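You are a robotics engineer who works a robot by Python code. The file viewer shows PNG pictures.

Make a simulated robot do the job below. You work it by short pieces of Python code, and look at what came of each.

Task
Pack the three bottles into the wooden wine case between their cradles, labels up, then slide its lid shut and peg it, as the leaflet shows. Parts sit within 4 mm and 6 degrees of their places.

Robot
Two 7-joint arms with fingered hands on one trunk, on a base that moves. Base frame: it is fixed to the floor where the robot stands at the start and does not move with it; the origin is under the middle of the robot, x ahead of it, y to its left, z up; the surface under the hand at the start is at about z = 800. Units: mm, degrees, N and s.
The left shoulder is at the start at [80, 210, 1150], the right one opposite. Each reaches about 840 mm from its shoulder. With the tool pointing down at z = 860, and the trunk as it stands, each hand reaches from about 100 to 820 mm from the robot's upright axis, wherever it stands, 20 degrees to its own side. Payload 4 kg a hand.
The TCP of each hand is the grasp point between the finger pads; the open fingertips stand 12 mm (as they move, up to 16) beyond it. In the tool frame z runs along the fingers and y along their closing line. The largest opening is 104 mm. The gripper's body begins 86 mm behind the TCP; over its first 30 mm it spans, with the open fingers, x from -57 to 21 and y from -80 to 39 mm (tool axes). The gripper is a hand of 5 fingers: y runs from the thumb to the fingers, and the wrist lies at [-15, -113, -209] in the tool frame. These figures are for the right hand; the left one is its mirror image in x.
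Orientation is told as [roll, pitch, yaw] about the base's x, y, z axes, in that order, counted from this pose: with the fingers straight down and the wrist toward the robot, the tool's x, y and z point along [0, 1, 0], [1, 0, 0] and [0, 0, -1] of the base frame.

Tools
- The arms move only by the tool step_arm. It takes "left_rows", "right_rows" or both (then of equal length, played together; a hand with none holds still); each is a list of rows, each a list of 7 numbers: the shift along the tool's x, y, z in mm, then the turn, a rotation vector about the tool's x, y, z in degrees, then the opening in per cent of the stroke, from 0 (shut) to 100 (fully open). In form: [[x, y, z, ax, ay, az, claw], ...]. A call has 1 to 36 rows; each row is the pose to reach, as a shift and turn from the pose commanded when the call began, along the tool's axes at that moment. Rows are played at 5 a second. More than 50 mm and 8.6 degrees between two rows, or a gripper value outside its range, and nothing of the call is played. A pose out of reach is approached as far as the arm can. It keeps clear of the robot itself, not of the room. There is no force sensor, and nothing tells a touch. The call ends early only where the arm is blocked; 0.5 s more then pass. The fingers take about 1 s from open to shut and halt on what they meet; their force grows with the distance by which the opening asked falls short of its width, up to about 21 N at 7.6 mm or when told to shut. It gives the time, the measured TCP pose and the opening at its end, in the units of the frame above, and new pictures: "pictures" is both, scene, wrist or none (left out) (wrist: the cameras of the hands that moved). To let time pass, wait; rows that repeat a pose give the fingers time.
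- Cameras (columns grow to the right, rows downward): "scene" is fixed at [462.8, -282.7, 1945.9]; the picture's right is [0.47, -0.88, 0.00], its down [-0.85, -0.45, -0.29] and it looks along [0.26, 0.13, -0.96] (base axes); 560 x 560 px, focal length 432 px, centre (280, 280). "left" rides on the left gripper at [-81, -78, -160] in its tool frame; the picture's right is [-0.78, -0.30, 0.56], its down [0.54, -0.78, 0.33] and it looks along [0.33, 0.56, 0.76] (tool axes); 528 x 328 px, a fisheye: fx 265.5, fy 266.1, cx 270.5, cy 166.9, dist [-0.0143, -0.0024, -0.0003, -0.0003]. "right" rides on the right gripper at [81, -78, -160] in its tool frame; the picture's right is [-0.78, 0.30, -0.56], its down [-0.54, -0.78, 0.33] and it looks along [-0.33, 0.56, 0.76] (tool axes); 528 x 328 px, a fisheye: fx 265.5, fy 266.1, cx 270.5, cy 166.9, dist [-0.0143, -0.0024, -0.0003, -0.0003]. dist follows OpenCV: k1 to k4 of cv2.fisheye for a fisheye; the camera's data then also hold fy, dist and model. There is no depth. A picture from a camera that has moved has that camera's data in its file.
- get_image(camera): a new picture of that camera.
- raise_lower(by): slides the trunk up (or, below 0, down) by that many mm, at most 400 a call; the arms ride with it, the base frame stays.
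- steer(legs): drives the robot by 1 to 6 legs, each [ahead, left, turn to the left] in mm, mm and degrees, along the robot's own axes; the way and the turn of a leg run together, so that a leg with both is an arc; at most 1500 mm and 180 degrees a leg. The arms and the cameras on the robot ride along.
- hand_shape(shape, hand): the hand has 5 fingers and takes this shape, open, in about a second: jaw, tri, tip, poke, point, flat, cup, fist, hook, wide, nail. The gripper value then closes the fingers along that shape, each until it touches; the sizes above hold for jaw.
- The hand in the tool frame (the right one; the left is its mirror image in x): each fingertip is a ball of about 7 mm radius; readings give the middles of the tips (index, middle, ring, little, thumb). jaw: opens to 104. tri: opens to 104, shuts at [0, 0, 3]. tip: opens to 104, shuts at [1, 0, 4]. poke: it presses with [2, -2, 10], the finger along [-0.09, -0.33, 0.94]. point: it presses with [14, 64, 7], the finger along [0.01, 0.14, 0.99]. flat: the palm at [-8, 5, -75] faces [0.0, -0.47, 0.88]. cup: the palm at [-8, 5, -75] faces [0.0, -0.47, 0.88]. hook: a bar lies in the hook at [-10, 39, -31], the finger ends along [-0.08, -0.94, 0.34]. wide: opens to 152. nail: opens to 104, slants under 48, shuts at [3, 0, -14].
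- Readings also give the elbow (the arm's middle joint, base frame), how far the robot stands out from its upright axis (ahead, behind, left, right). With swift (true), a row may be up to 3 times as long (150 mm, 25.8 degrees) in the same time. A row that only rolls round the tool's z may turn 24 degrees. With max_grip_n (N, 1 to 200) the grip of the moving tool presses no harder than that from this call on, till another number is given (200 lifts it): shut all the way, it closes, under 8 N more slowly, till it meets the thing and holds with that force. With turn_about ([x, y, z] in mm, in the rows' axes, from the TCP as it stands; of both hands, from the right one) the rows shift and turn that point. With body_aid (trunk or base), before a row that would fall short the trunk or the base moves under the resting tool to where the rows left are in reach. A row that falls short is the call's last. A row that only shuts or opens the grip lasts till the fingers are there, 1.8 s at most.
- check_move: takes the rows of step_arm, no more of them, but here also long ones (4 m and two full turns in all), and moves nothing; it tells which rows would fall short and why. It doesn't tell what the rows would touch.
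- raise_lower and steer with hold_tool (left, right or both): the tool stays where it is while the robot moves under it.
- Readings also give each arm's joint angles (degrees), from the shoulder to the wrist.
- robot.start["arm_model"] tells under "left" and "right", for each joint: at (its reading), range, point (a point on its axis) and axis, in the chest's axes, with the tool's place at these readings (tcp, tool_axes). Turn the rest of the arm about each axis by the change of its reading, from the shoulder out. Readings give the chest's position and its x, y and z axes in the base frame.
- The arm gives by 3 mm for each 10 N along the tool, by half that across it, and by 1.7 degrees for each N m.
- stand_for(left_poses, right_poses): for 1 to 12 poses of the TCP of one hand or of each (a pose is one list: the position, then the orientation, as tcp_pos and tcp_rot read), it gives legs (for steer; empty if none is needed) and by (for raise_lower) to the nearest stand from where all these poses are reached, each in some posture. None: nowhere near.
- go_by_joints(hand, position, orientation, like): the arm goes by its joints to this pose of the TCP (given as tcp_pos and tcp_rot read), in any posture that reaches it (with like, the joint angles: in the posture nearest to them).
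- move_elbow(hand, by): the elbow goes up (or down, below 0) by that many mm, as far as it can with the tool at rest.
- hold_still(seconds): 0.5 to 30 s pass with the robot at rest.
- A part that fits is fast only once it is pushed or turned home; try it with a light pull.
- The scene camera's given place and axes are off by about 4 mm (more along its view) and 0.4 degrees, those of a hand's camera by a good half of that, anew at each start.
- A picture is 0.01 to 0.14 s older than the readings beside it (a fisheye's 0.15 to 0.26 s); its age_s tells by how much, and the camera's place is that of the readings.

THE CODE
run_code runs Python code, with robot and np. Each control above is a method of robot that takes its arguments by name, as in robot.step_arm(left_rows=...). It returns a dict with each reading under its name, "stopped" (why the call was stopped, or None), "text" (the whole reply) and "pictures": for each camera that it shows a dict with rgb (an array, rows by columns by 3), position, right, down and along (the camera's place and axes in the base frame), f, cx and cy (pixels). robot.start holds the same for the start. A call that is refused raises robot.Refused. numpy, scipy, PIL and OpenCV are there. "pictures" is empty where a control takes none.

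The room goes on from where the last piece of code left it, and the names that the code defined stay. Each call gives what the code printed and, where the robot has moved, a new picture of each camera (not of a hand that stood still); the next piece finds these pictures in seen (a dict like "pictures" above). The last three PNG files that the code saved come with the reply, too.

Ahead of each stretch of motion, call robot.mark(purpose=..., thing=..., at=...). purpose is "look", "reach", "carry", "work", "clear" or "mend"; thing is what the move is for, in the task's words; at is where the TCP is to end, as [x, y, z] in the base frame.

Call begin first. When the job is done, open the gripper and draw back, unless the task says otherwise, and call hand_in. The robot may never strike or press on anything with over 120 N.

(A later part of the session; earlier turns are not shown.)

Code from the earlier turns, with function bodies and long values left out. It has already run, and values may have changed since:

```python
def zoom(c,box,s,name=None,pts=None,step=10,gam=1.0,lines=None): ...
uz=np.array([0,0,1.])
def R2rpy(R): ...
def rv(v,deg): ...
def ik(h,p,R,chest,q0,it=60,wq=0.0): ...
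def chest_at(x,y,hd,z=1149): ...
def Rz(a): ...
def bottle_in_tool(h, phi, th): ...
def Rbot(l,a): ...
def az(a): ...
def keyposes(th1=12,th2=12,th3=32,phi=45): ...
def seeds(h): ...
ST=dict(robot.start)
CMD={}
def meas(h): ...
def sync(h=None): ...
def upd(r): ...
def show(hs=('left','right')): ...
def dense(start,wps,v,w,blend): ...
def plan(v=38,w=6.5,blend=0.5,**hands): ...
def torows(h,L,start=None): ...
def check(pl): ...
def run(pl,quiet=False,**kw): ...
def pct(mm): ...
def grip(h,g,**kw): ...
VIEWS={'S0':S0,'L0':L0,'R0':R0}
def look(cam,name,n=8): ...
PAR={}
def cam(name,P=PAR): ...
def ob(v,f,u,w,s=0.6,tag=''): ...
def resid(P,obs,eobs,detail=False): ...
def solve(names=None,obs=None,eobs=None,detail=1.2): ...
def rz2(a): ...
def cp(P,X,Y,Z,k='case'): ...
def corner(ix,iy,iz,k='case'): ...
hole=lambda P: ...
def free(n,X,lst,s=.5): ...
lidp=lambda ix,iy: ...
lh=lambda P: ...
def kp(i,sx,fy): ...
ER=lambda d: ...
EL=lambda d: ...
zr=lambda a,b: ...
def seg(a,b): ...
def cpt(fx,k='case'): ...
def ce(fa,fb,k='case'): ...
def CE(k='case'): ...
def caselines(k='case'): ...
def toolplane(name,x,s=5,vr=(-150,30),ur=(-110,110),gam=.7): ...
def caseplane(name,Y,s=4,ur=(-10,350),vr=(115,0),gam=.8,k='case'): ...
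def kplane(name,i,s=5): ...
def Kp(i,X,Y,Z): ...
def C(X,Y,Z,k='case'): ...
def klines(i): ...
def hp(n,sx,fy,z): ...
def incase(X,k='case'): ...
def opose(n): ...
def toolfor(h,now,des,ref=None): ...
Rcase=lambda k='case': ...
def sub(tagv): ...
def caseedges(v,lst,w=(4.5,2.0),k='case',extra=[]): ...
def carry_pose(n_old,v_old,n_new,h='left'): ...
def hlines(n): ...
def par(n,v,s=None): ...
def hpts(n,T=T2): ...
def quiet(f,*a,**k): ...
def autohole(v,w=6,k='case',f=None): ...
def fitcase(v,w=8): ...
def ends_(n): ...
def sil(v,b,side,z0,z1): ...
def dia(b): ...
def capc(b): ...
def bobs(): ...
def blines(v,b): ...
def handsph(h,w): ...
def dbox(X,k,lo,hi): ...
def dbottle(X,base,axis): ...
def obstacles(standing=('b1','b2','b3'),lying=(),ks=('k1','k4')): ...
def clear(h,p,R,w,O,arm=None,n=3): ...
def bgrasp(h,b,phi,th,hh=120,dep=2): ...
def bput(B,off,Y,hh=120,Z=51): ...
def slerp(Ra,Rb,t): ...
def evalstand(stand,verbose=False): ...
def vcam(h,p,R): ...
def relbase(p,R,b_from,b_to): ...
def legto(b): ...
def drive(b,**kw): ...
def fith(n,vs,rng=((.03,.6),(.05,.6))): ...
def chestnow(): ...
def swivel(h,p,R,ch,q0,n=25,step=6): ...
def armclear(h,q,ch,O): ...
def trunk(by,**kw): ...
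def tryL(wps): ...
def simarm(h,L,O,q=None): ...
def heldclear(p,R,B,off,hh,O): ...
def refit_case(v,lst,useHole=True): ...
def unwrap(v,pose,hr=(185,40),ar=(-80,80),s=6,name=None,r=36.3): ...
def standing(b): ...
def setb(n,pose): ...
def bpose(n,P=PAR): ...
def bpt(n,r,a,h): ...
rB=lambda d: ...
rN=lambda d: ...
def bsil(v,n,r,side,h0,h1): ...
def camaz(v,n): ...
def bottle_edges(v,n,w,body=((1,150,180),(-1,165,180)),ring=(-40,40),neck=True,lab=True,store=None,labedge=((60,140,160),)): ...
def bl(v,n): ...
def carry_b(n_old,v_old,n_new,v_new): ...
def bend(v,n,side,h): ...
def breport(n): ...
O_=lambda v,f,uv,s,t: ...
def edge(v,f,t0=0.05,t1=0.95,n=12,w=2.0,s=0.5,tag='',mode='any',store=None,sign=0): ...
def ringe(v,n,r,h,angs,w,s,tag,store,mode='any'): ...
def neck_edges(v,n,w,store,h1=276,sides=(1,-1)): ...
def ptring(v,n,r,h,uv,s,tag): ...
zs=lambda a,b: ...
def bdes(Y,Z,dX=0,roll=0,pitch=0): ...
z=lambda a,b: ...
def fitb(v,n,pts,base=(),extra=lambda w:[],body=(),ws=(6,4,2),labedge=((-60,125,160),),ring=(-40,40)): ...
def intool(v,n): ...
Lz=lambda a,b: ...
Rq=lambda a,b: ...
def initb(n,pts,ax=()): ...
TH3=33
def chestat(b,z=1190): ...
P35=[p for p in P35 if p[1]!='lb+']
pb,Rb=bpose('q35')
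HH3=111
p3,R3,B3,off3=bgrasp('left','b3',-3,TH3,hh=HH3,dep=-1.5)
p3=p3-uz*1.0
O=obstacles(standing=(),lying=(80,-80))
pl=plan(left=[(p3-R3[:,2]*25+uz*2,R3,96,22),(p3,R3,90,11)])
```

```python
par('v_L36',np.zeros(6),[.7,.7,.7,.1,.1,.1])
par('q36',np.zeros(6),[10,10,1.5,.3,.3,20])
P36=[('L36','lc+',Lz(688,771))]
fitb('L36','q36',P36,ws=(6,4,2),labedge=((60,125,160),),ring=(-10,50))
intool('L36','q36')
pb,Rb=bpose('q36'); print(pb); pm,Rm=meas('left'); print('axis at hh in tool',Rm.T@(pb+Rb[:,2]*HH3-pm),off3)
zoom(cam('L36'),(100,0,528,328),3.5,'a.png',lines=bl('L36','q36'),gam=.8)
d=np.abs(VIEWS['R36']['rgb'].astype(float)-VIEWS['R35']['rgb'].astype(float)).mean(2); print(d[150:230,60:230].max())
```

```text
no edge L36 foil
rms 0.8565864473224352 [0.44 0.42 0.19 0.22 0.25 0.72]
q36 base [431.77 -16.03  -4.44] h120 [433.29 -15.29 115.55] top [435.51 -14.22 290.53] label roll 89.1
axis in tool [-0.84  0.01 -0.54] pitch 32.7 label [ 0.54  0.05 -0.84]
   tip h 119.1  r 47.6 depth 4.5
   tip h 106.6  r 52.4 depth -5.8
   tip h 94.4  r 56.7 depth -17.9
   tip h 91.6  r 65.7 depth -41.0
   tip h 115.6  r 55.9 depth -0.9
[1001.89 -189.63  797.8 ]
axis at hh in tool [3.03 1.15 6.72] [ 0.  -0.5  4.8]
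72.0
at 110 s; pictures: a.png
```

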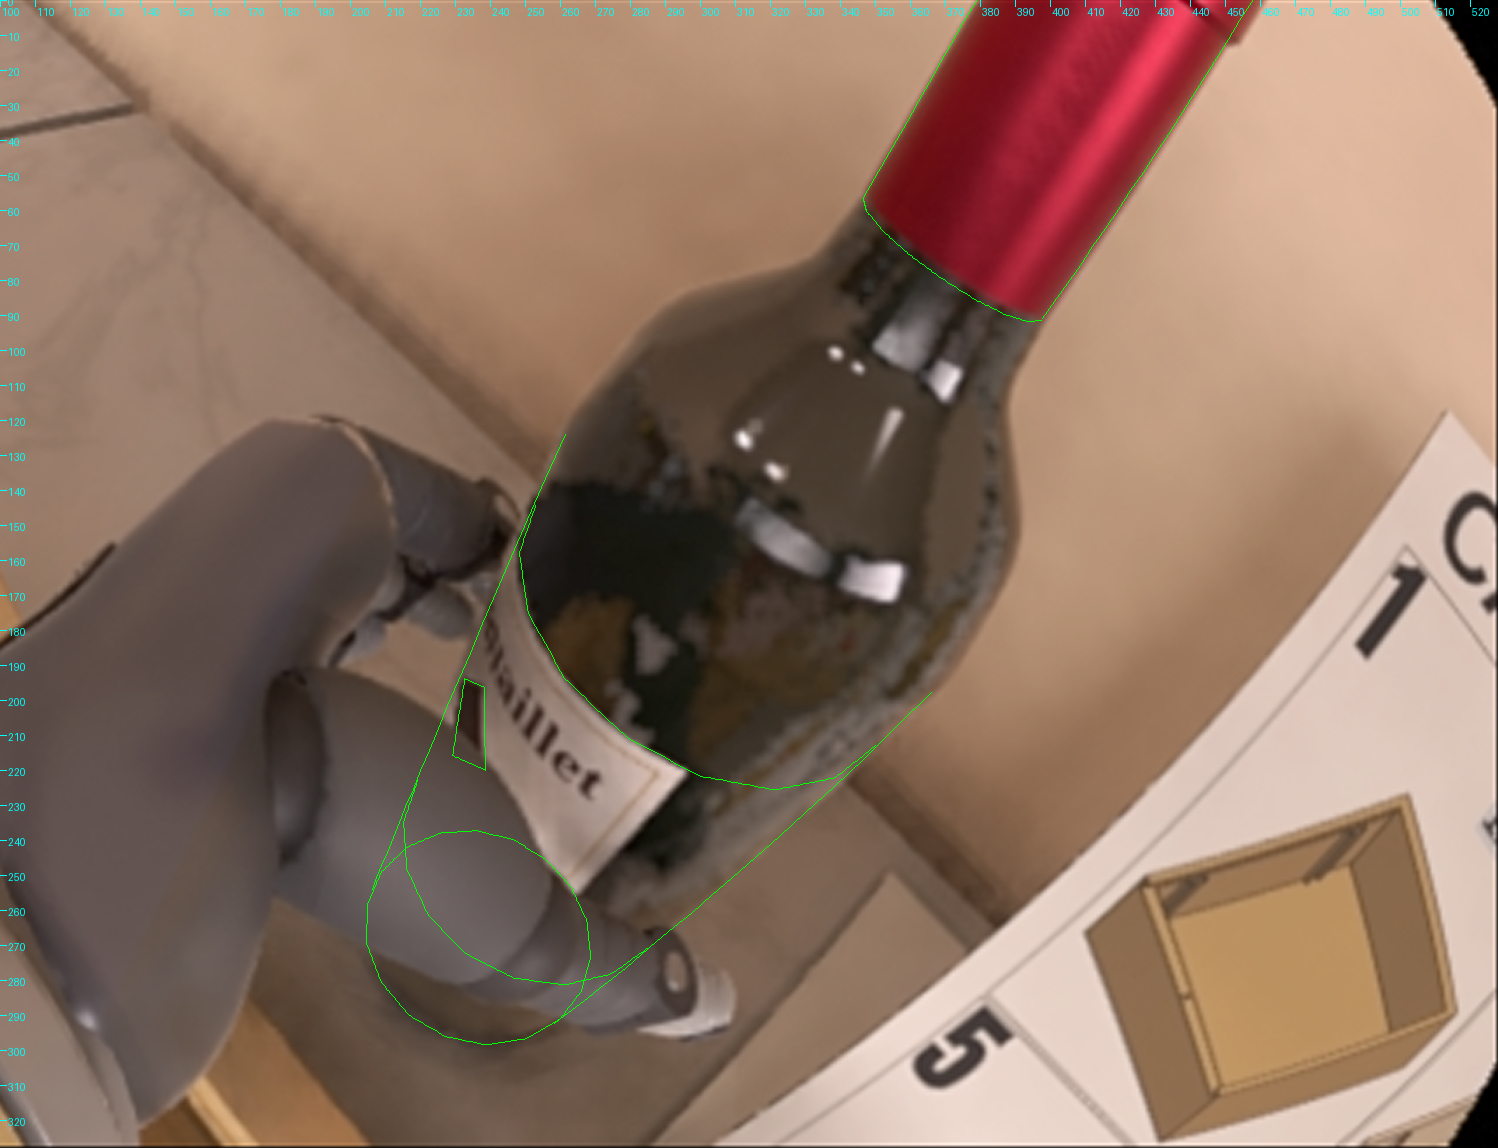

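```python
p,R,_=CMD['left']; pg=p-uz*2.5+R[:,1]*1.3
run({'left':[(pg,R,80),(pg,R,70)]},quiet=True)
grip('left',0,max_grip_n=200)
print(ST['left_fingertips'])
look('left','L37'); look('right','R37'); setb('q37',bpose('q36'))
par('v_L37',np.zeros(6),[.7,.7,.7,.1,.1,.1])
zoom(cam('L37'),(100,0,528,328),3.5,'a.png',lines=bl('L37','q37'),gam=.8)
zoom(cam('R37'),(0,0,328,260),5,'b.png',lines=bl('R37','q37')+caselines(),gam=.8)
```

```text
t 113.0 stopped None base [272.7, 7.0, -8.7] chest [275.0, 2.3, 1190.1]
left [1000.  -186.9  913.5] [-56.9, -0.3, 54.5] w 64.9 | meas-cmd [-0.06 -2.6   1.15] [ 0.3  -0.09 -0.1 ] 
   q [-43.9, 61.3, 41.2, 28.3, -94.4, -43.3, 139.1] elbow [526.0, -10.4, 1035.1]
[[-6.4, 41.3, 3.4], [11.4, 40.2, 3.9], [26.9, 34.9, 0.3], [42.2, 36.8, -12.3], [0.1, -39.5, 3.6]]
at 113 s; pictures: scene, left, a.png, b.png
```

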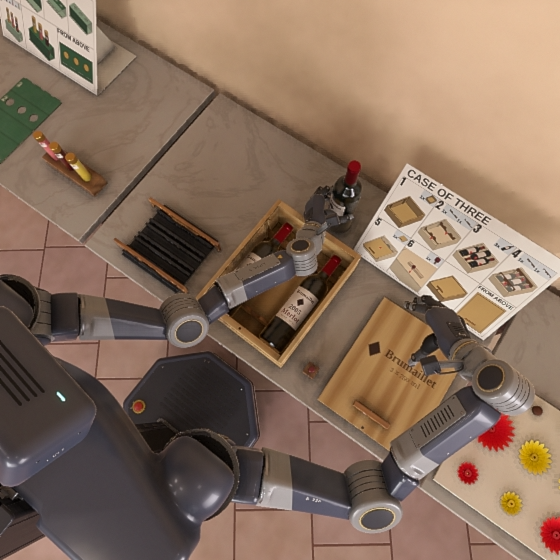

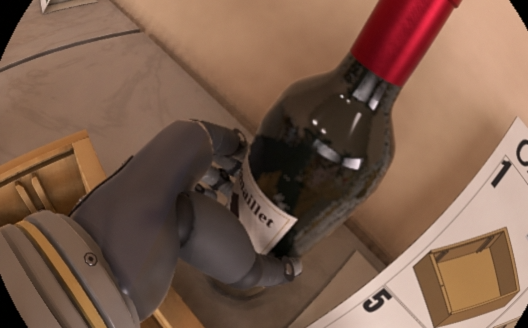

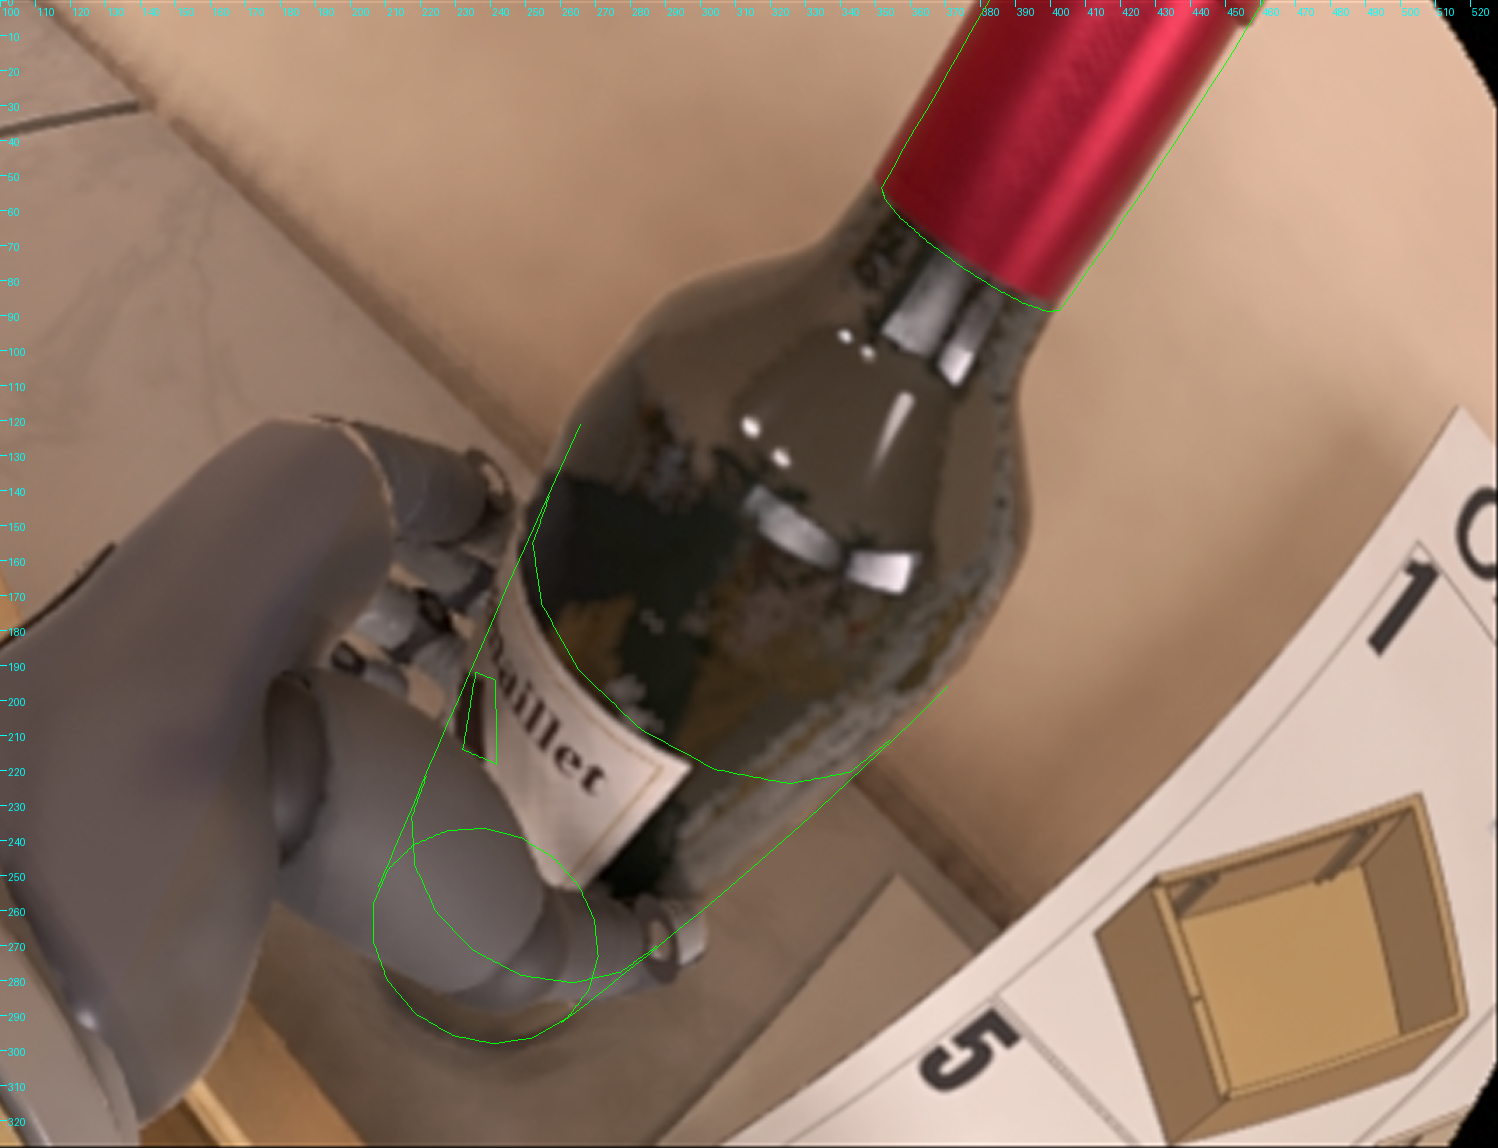

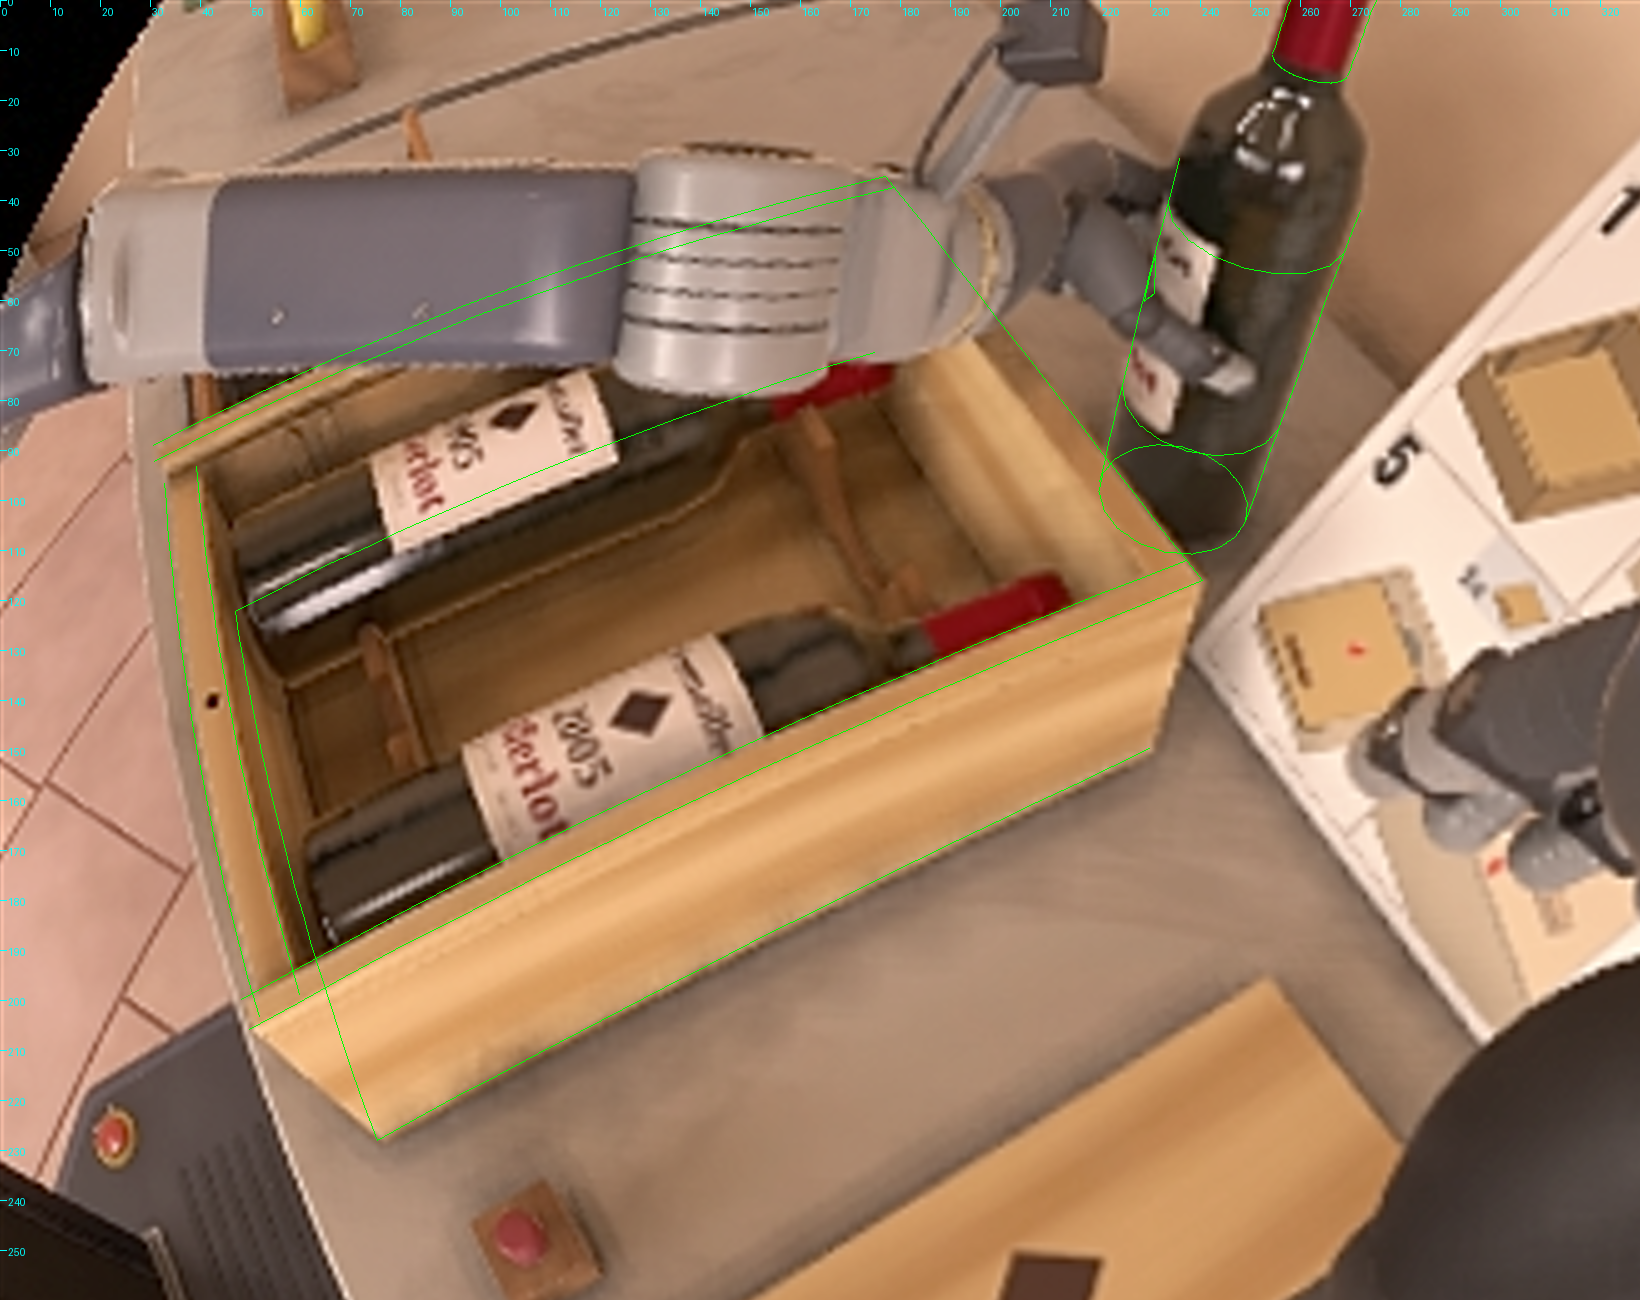

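```python
fitb('L37','q37',[('L37','lc+',Lz(692,765))],ws=(6,4,2),labedge=((60,125,160),),ring=(-10,50)); intool('L37','q37')
O=obstacles(standing=(),lying=(80,-80))
pr,Rr,_=CMD['right']; Sr=handsph('right',100); Xr=pr+Sr[:,:3]@Rr.T
O['rhand']=lambda X:(np.linalg.norm(X[:,None]-Xr[None],axis=2)-Sr[:,3]).min(1)
O['leaflet']=lambda X:dbox(X,'case',(335,-560,0),(480,-95,270))
pg,Rg,_=CMD['left']; pp3,RR3=bput(B3,off3,0,hh=HH3,Z=135)
Wc=[(pg+uz*25,Rg,0,10),(pg+uz*128+[-22,14,0],Rg,0,28),(C(290,15,240),slerp(Rg,RR3,.16),0,28),(C(225,15,215),slerp(Rg,RR3,.5),0,28),(C(208,3,165),slerp(Rg,RR3,.88),0,28),(pp3,RR3,0,16)]
plc=plan(left=Wc,w=5.5,blend=.8); check(plc)
q=np.array(ST['left_joint angles'])
for i,(p,R,g) in enumerate(plc['left']):
    q,e,ea=ik('left',p,R,chestnow(),q,10)
    if i%2==0: print(i,incase(p).round(),heldclear(p,R,B3,off3,HH3,O),clear('left',p,R,66,O,n=1),q.round(),armclear('left',q,chestnow(),O))
```

```text
rms 0.30589728713465836 [0.73 0.56 0.21 0.32 0.46 0.99]
q37 base [423.49 -15.74  -4.66] h120 [429.07 -14.44 115.2 ] top [437.21 -12.55 290.  ] label roll 85.7
axis in tool [-0.86  0.04 -0.51] pitch 31.0 label [ 0.52  0.04 -0.86]
   tip h 121.3  r 42.6 depth 6.4
   tip h 105.7  r 41.7 depth -2.4
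   tip h 94.1  r 39.1 depth -13.4
   tip h 87.6  r 50.4 depth -32.1
   tip h 112.8  r 38.5 depth 3.2
39 rows: every row is in reach
left fingertips at the last pose, as now bent (base frame): [[771.0, -178.0, 937.0], [785.0, -179.0, 946.0], [797.0, -176.0, 958.0], [803.0, -177.0, 976.0], [789.0, -99.0, 937.0]]
0 [429. -11. 111.] (-23, 'table') [(2.2, 'wallB', 28)] [-43.  62.  40.  27. -94. -44. 140.] ((81, 'wallF'), array([ 531.,   -9., 1034.]))
2 [429. -11. 123.] (-11, 'table') [(11.8, 'wallB', 28)] [-44.  62.  40.  29. -92. -44. 137.] ((86, 'leaflet'), array([ 529.,  -11., 1035.]))
4 [424.  -9. 155.] (22, 'table') [(39.9, 'leaflet', 21)] [-47.  62.  42.  36. -87. -46. 129.] ((92, 'leaflet'), array([ 519.,  -20., 1037.]))
6 [412.  -4. 207.] (33, 'wallB') [(45.2, 'leaflet', 21)] [-51.  64.  44.  47. -82. -49. 116.] ((110, 'leaflet'), array([ 504.,  -33., 1045.]))
8 [382.   2. 237.] (17, 'wallB') [(52.8, 'leaflet', 21)] [-57.  61.  46.  61. -76. -50. 102.] ((117, 'wallF'), array([ 476.,  -39., 1033.]))
10 [333.   9. 239.] (-1, 'wallB') [(68.4, 'leaflet', 20)] [-65.  53.  48.  78. -66. -48.  84.] ((109, 'wallF'), array([435., -25., 998.]))
12 [292.  14. 239.] (6, 'wallB') [(99.5, 'leaflet', 20)] [-69.  44.  47.  90. -56. -49.  68.] ((106, 'wallF'), array([410.,   1., 966.]))
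14 [275.  15. 234.] (11, 'wallB') [(117.2, 'leaflet', 20)] [-68.  38.  44.  96. -46. -48.  56.] ((94, 'wallL'), array([407.,  27., 946.]))
16 [262.  15. 229.] (15, 'wallB') [(116.6, 'leaflet', 0)] [-66.  33.  41. 100. -35. -48.  43.] ((83, 'wallL'), array([410.,  52., 930.]))
18 [249.  15. 224.] (19, 'wallB') [(114.6, 'leaflet', 0)] [-62.  28.  36. 103. -25. -49.  30.] ((78, 'wallL'), array([415.,  75., 919.]))
20 [236.  15. 219.] (24, 'wallB') [(113.1, 'lying80', 20)] [-57.  25.  32. 106. -14. -50.  16.] ((76, 'wallL'), array([419.,  93., 912.]))
22 [225.  14. 213.] (27, 'wallB') [(104.1, 'lying80', 20)] [-52.  23.  29. 107.  -4. -52.   2.] ((75, 'wallL'), array([424., 105., 908.]))
24 [221.  13. 205.] (25, 'wallB') [(94.6, 'lying80', 20)] [-47.  23.  26. 107.   4. -55. -12.] ((72, 'wallL'), array([432., 110., 908.]))
26 [218.  10. 196.] (22, 'wallB') [(85.7, 'lying80', 20)] [-43.  24.  23. 106.  11. -59. -25.] ((68, 'wallL'), array([442., 112., 909.]))
28 [215.   8. 186.] (19, 'wallB') [(78.1, 'lying80', 20)] [-39.  26.  20. 104.  16. -64. -37.] ((65, 'wallL'), array([452., 111., 912.]))
30 [212.   6. 177.] (16, 'wallB') [(71.7, 'lying80', 20)] [-36.  28.  18. 102.  20. -69. -47.] ((62, 'wallL'), array([464., 109., 916.]))
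32 [209.   4. 168.] (14, 'wallB') [(66.2, 'lying80', 20)] [-34.  29.  15. 100.  21. -75. -57.] ((57, 'wallL'), array([475., 108., 920.]))
34 [207.   2. 156.] (8, 'wallB') [(58.9, 'lying80', 20)] [-32.  31.  12.  97.  22. -79. -65.] ((54, 'wallL'), array([485., 107., 924.]))
36 [205.   0. 143.] (0, 'wallB') [(51.1, 'lying80', 20)] [-30.  32.   9.  94.  22. -82. -72.] ((50, 'wallL'), array([493., 107., 927.]))
38 [205.  -0. 139.] (-1, 'wallB') [(48.9, 'lying-80', 0)] [-29.  33.   8.  93.  23. -83. -74.] ((50, 'wallL'), array([495., 109., 927.]))
at 113 s; pictures: scene
```

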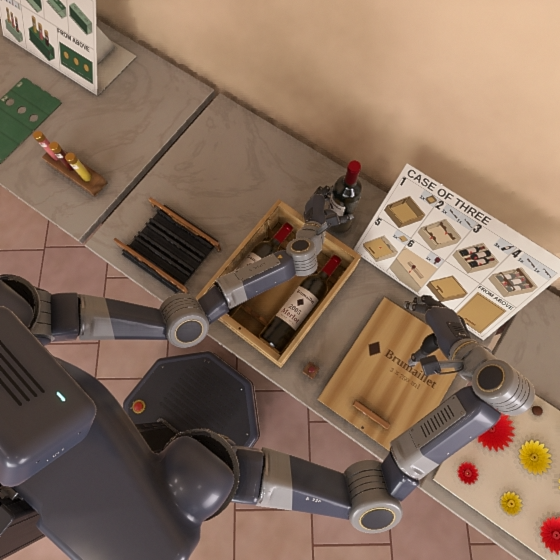

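```python
pp3,RR3=bput(B3,off3,0,hh=HH3,Z=158)
Wc=[(pg+uz*25,Rg,0,11),(pg+uz*135+[-22,14,0],Rg,0,30),(C(295,12,248),slerp(Rg,RR3,.16),0,30),(C(225,12,218),slerp(Rg,RR3,.5),0,30),(C(208,3,175),slerp(Rg,RR3,.88),0,28),(pp3,RR3,0,16)]
plc=plan(left=Wc,w=6,blend=.8); check(plc)
print([heldclear(p,R,B3,off3,HH3,O)[0] for p,R,g in plc['left']])
robot.mark(purpose='carry',thing='third bottle',at=[float(x) for x in pp3])
run(plc); print(ST['left_fingertips'])
look('left','L38'); look('right','R38'); look('scene','S38'); carry_b('q36','L37','q38','L38')
zoom(cam('L38'),(100,0,528,328),3.5,'a.png',lines=bl('L38','q38')+caselines(),gam=.8)
zoom(cam('R38'),(0,0,328,260),5,'b.png',lines=bl('R38','q38'),gam=.8)
```

```text
36 rows: every row is in reach
left fingertips at the last pose, as now bent (base frame): [[771.0, -178.0, 960.0], [785.0, -179.0, 969.0], [797.0, -176.0, 981.0], [803.0, -177.0, 999.0], [789.0, -99.0, 960.0]]
[-23, -18, -9, 7, 31, 38, 33, 29, 18, 8, 8, 11, 13, 15, 16, 18, 20, 23, 25, 28, 30, 29, 28, 27, 26, 25, 25, 24, 23, 23, 22, 20, 19, 18, 17, 17]
t 120.7 stopped None base [272.7, 7.0, -8.7] chest [275.4, 0.7, 1190.2]
left [ 781.1 -136.3  964.4] [32.9, -3.0, -99.5] w 61.6 | meas-cmd [0.59 1.23 0.12] [ 0.02  0.1  -0.23] 
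   q [-36.6, 36.5, 18.0, 95.3, 18.4, -88.5, -77.1] elbow [491.0, 81.1, 939.8]
[[-6.9, 40.5, 4.0], [9.8, 37.8, 4.5], [28.2, 33.2, -0.2], [42.2, 36.8, -12.3], [-0.4, -40.1, 3.1]]
at 121 s; pictures: scene, left, a.png, b.png
```

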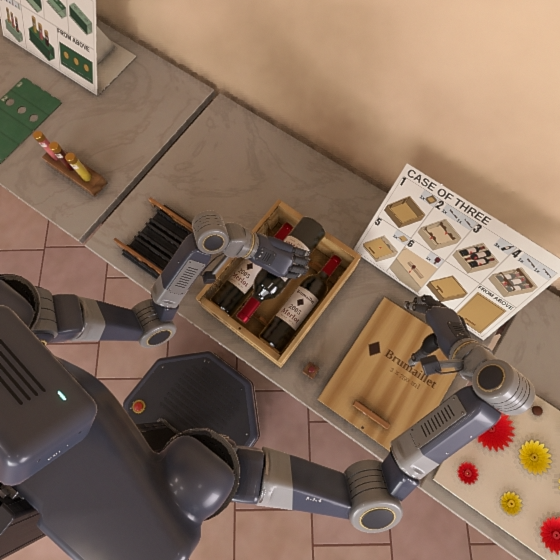

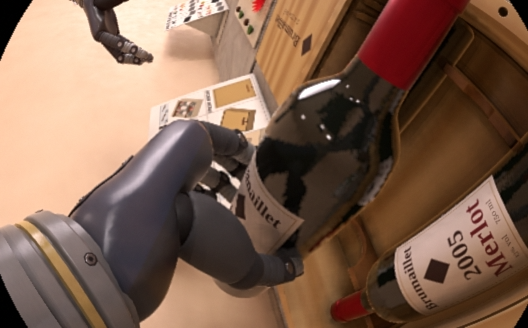

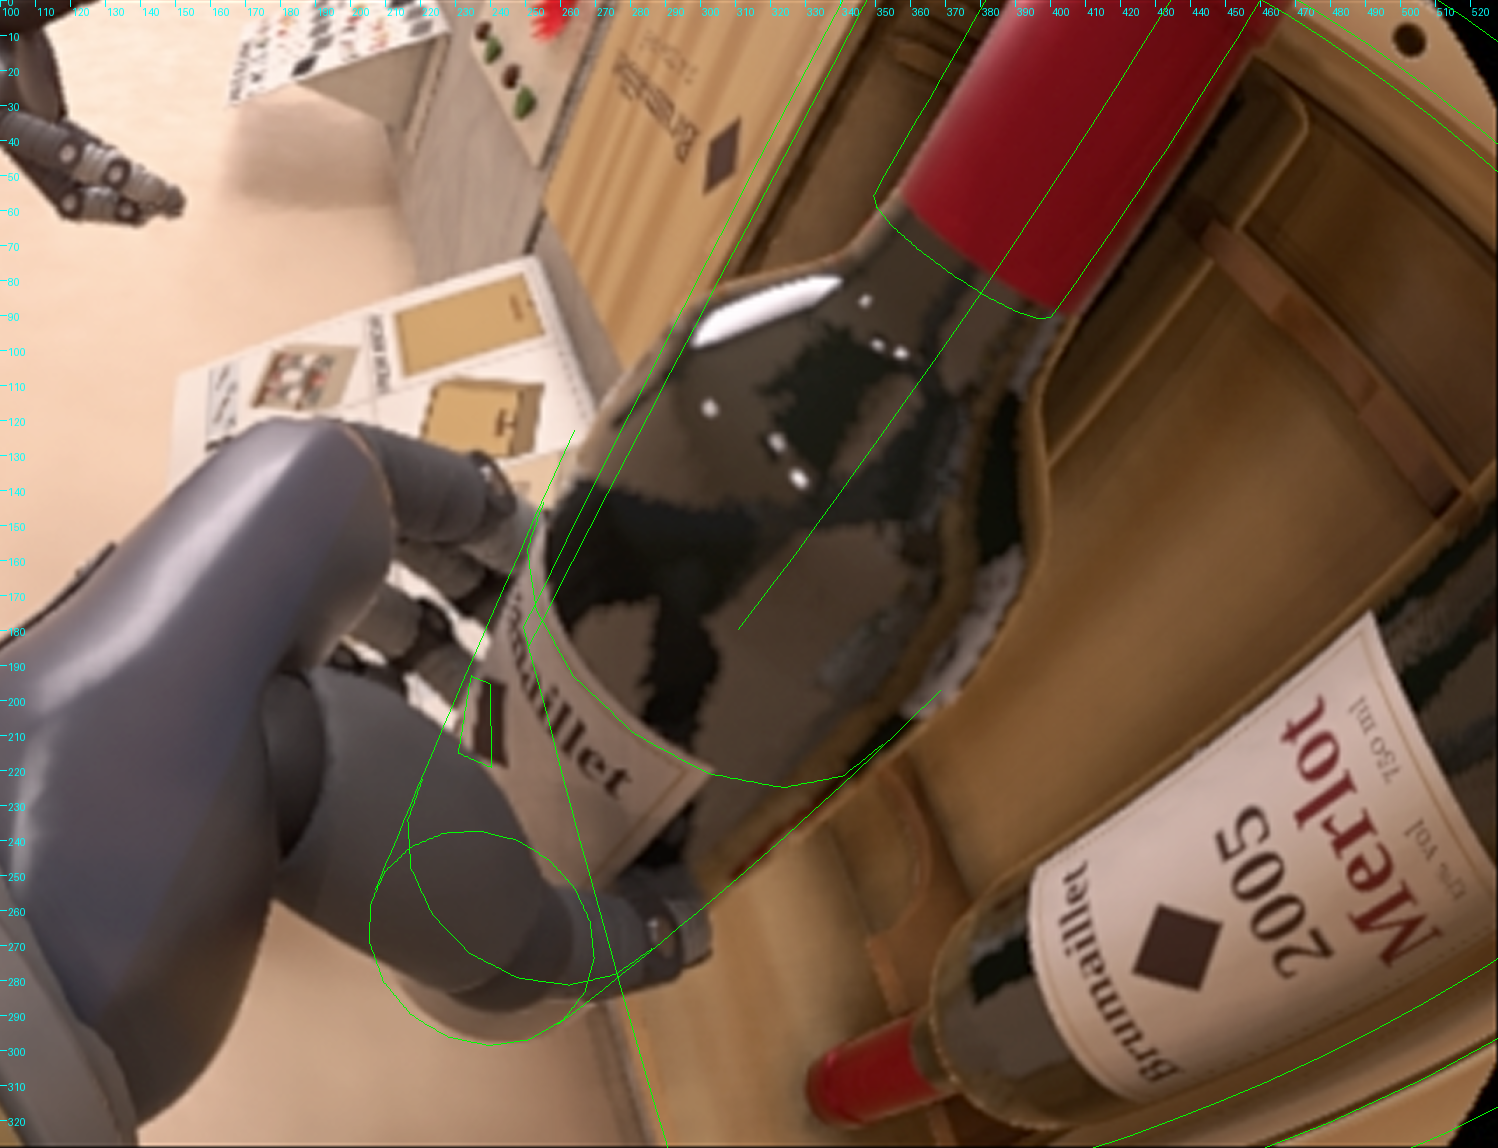

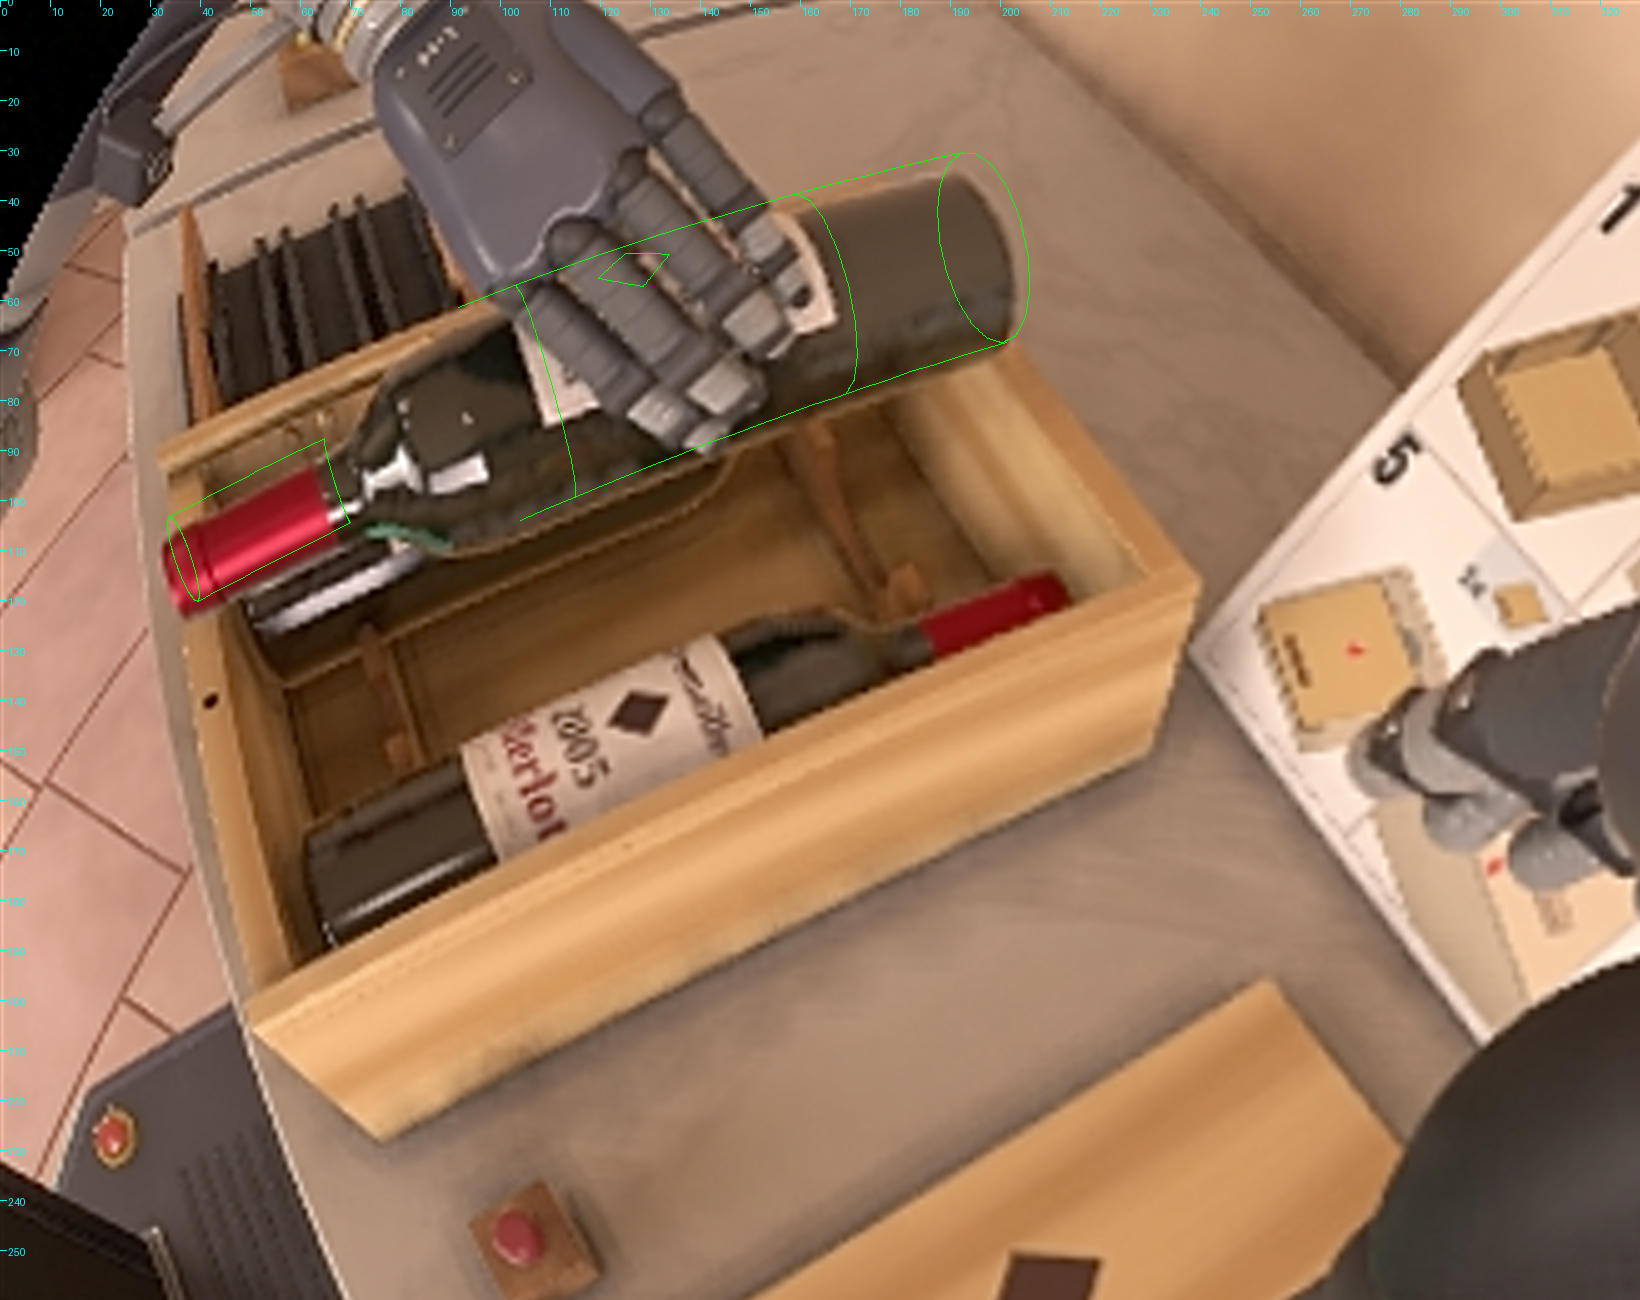

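```python
def rfit(v):
    ob(v,corner(1,-1,1),*Rq(1200,580)); ob(v,corner(0,-1,1),*Rq(252,1029)); ob(v,corner(0,-1,0),*Rq(376,1141)); ob(v,hole,*Rq(210,700))
    quiet(caseedges,v,[('topB',.1,.3,'sat'),('botR',.05,.95,'sat'),('inR',.45,.7,'lum')]); print(v,PAR['v_'+v])
rfit('R38')
ob('L38',hole,*Lz(1409,40)); 
caseedges('L38',[('inF',.42,.55,'lum'),('inL',.2,.45,'lum'),('topR',.25,.4,'sat')],w=(5,2))
P38=[('L38','lc+',Lz(715,770)),('R38','lc-',Rq(545,424)),('R38','lb-',Rq(836,322)),('L38','dr',Lz(508,768)),('L38','dt',Lz(506,686))]
initb('q38',P38,[('L38',238,Lz(985,255)),('R38',238,Rq(322,505))])
def rex(v,n,body=(),neck=True):
    def f(w):
        e=[]
        if neck: neck_edges(v,n,min(w,3),e)
        for s,h0,h1 in body: edge(v,bsil(v,n,rB,s,h0,h1),0,1,n=6,w=min(w,3),tag='body',s=.5,store=e,mode='any')
        return e
    return f
fitb('L38','q38',P38,extra=rex('R38','q38',[(1,10,60),(-1,10,60)]),ws=(5,3,2),labedge=((60,130,160),),ring=(10,50)); intool('L38','q38')
zoom(cam('L38'),(100,0,528,328),3.5,'a.png',lines=bl('L38','q38')+caselines(),gam=.8)
zoom(cam('R38'),(0,0,328,260),5,'b.png',lines=bl('R38','q38'),gam=.8)
```

```text
R38 [ 0.16  2.44 -0.31  0.03  0.16  0.19]
rms 1.700592229404008
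L38  [2.29 1.5 ]
L38 inF edge mean -0.10 sd 0.14 n 11
L38 inL edge mean -0.09 sd 0.19 n 4
L38 topR edge mean -0.48 sd 0.14 n 12
rms 1.0297468052191885
L38 [-1.53 -0.19  2.59 -0.46  0.11 -0.26]
R38 lc- [ 0.57 -2.59]
R38 lb- [ 2.36 -0.82]
L38 ax [ 2.2  -3.71]
R38 ax [ 0.4 -5.8]
rms 1.4552281737586676
q38 base [316.52  -1.19 154.8 ] h120 [196.57   0.76 157.71] top [ 21.65   3.62 161.95] label roll 0.5
no edge R38 neck-1
no edge R38 neck-1
no edge R38 foil
rms 1.6010566241647424 [0.32 0.45 0.14 0.18 0.15 0.72]
q38 base [316.39  -0.9  153.93] h120 [196.45   0.81 157.46] top [ 21.55   3.32 162.62] label roll 0.3
axis in tool [-0.82 -0.   -0.57] pitch 34.6 label [ 0.57  0.05 -0.82]
   tip h 116.1  r 41.1 depth -0.3
   tip h 102.1  r 39.5 depth -9.3
   tip h 89.6  r 41.2 depth -23.7
   tip h 85.0  r 55.8 depth -41.6
   tip h 111.6  r 39.8 depth -4.7
at 121 s; pictures: a.png, b.png
```

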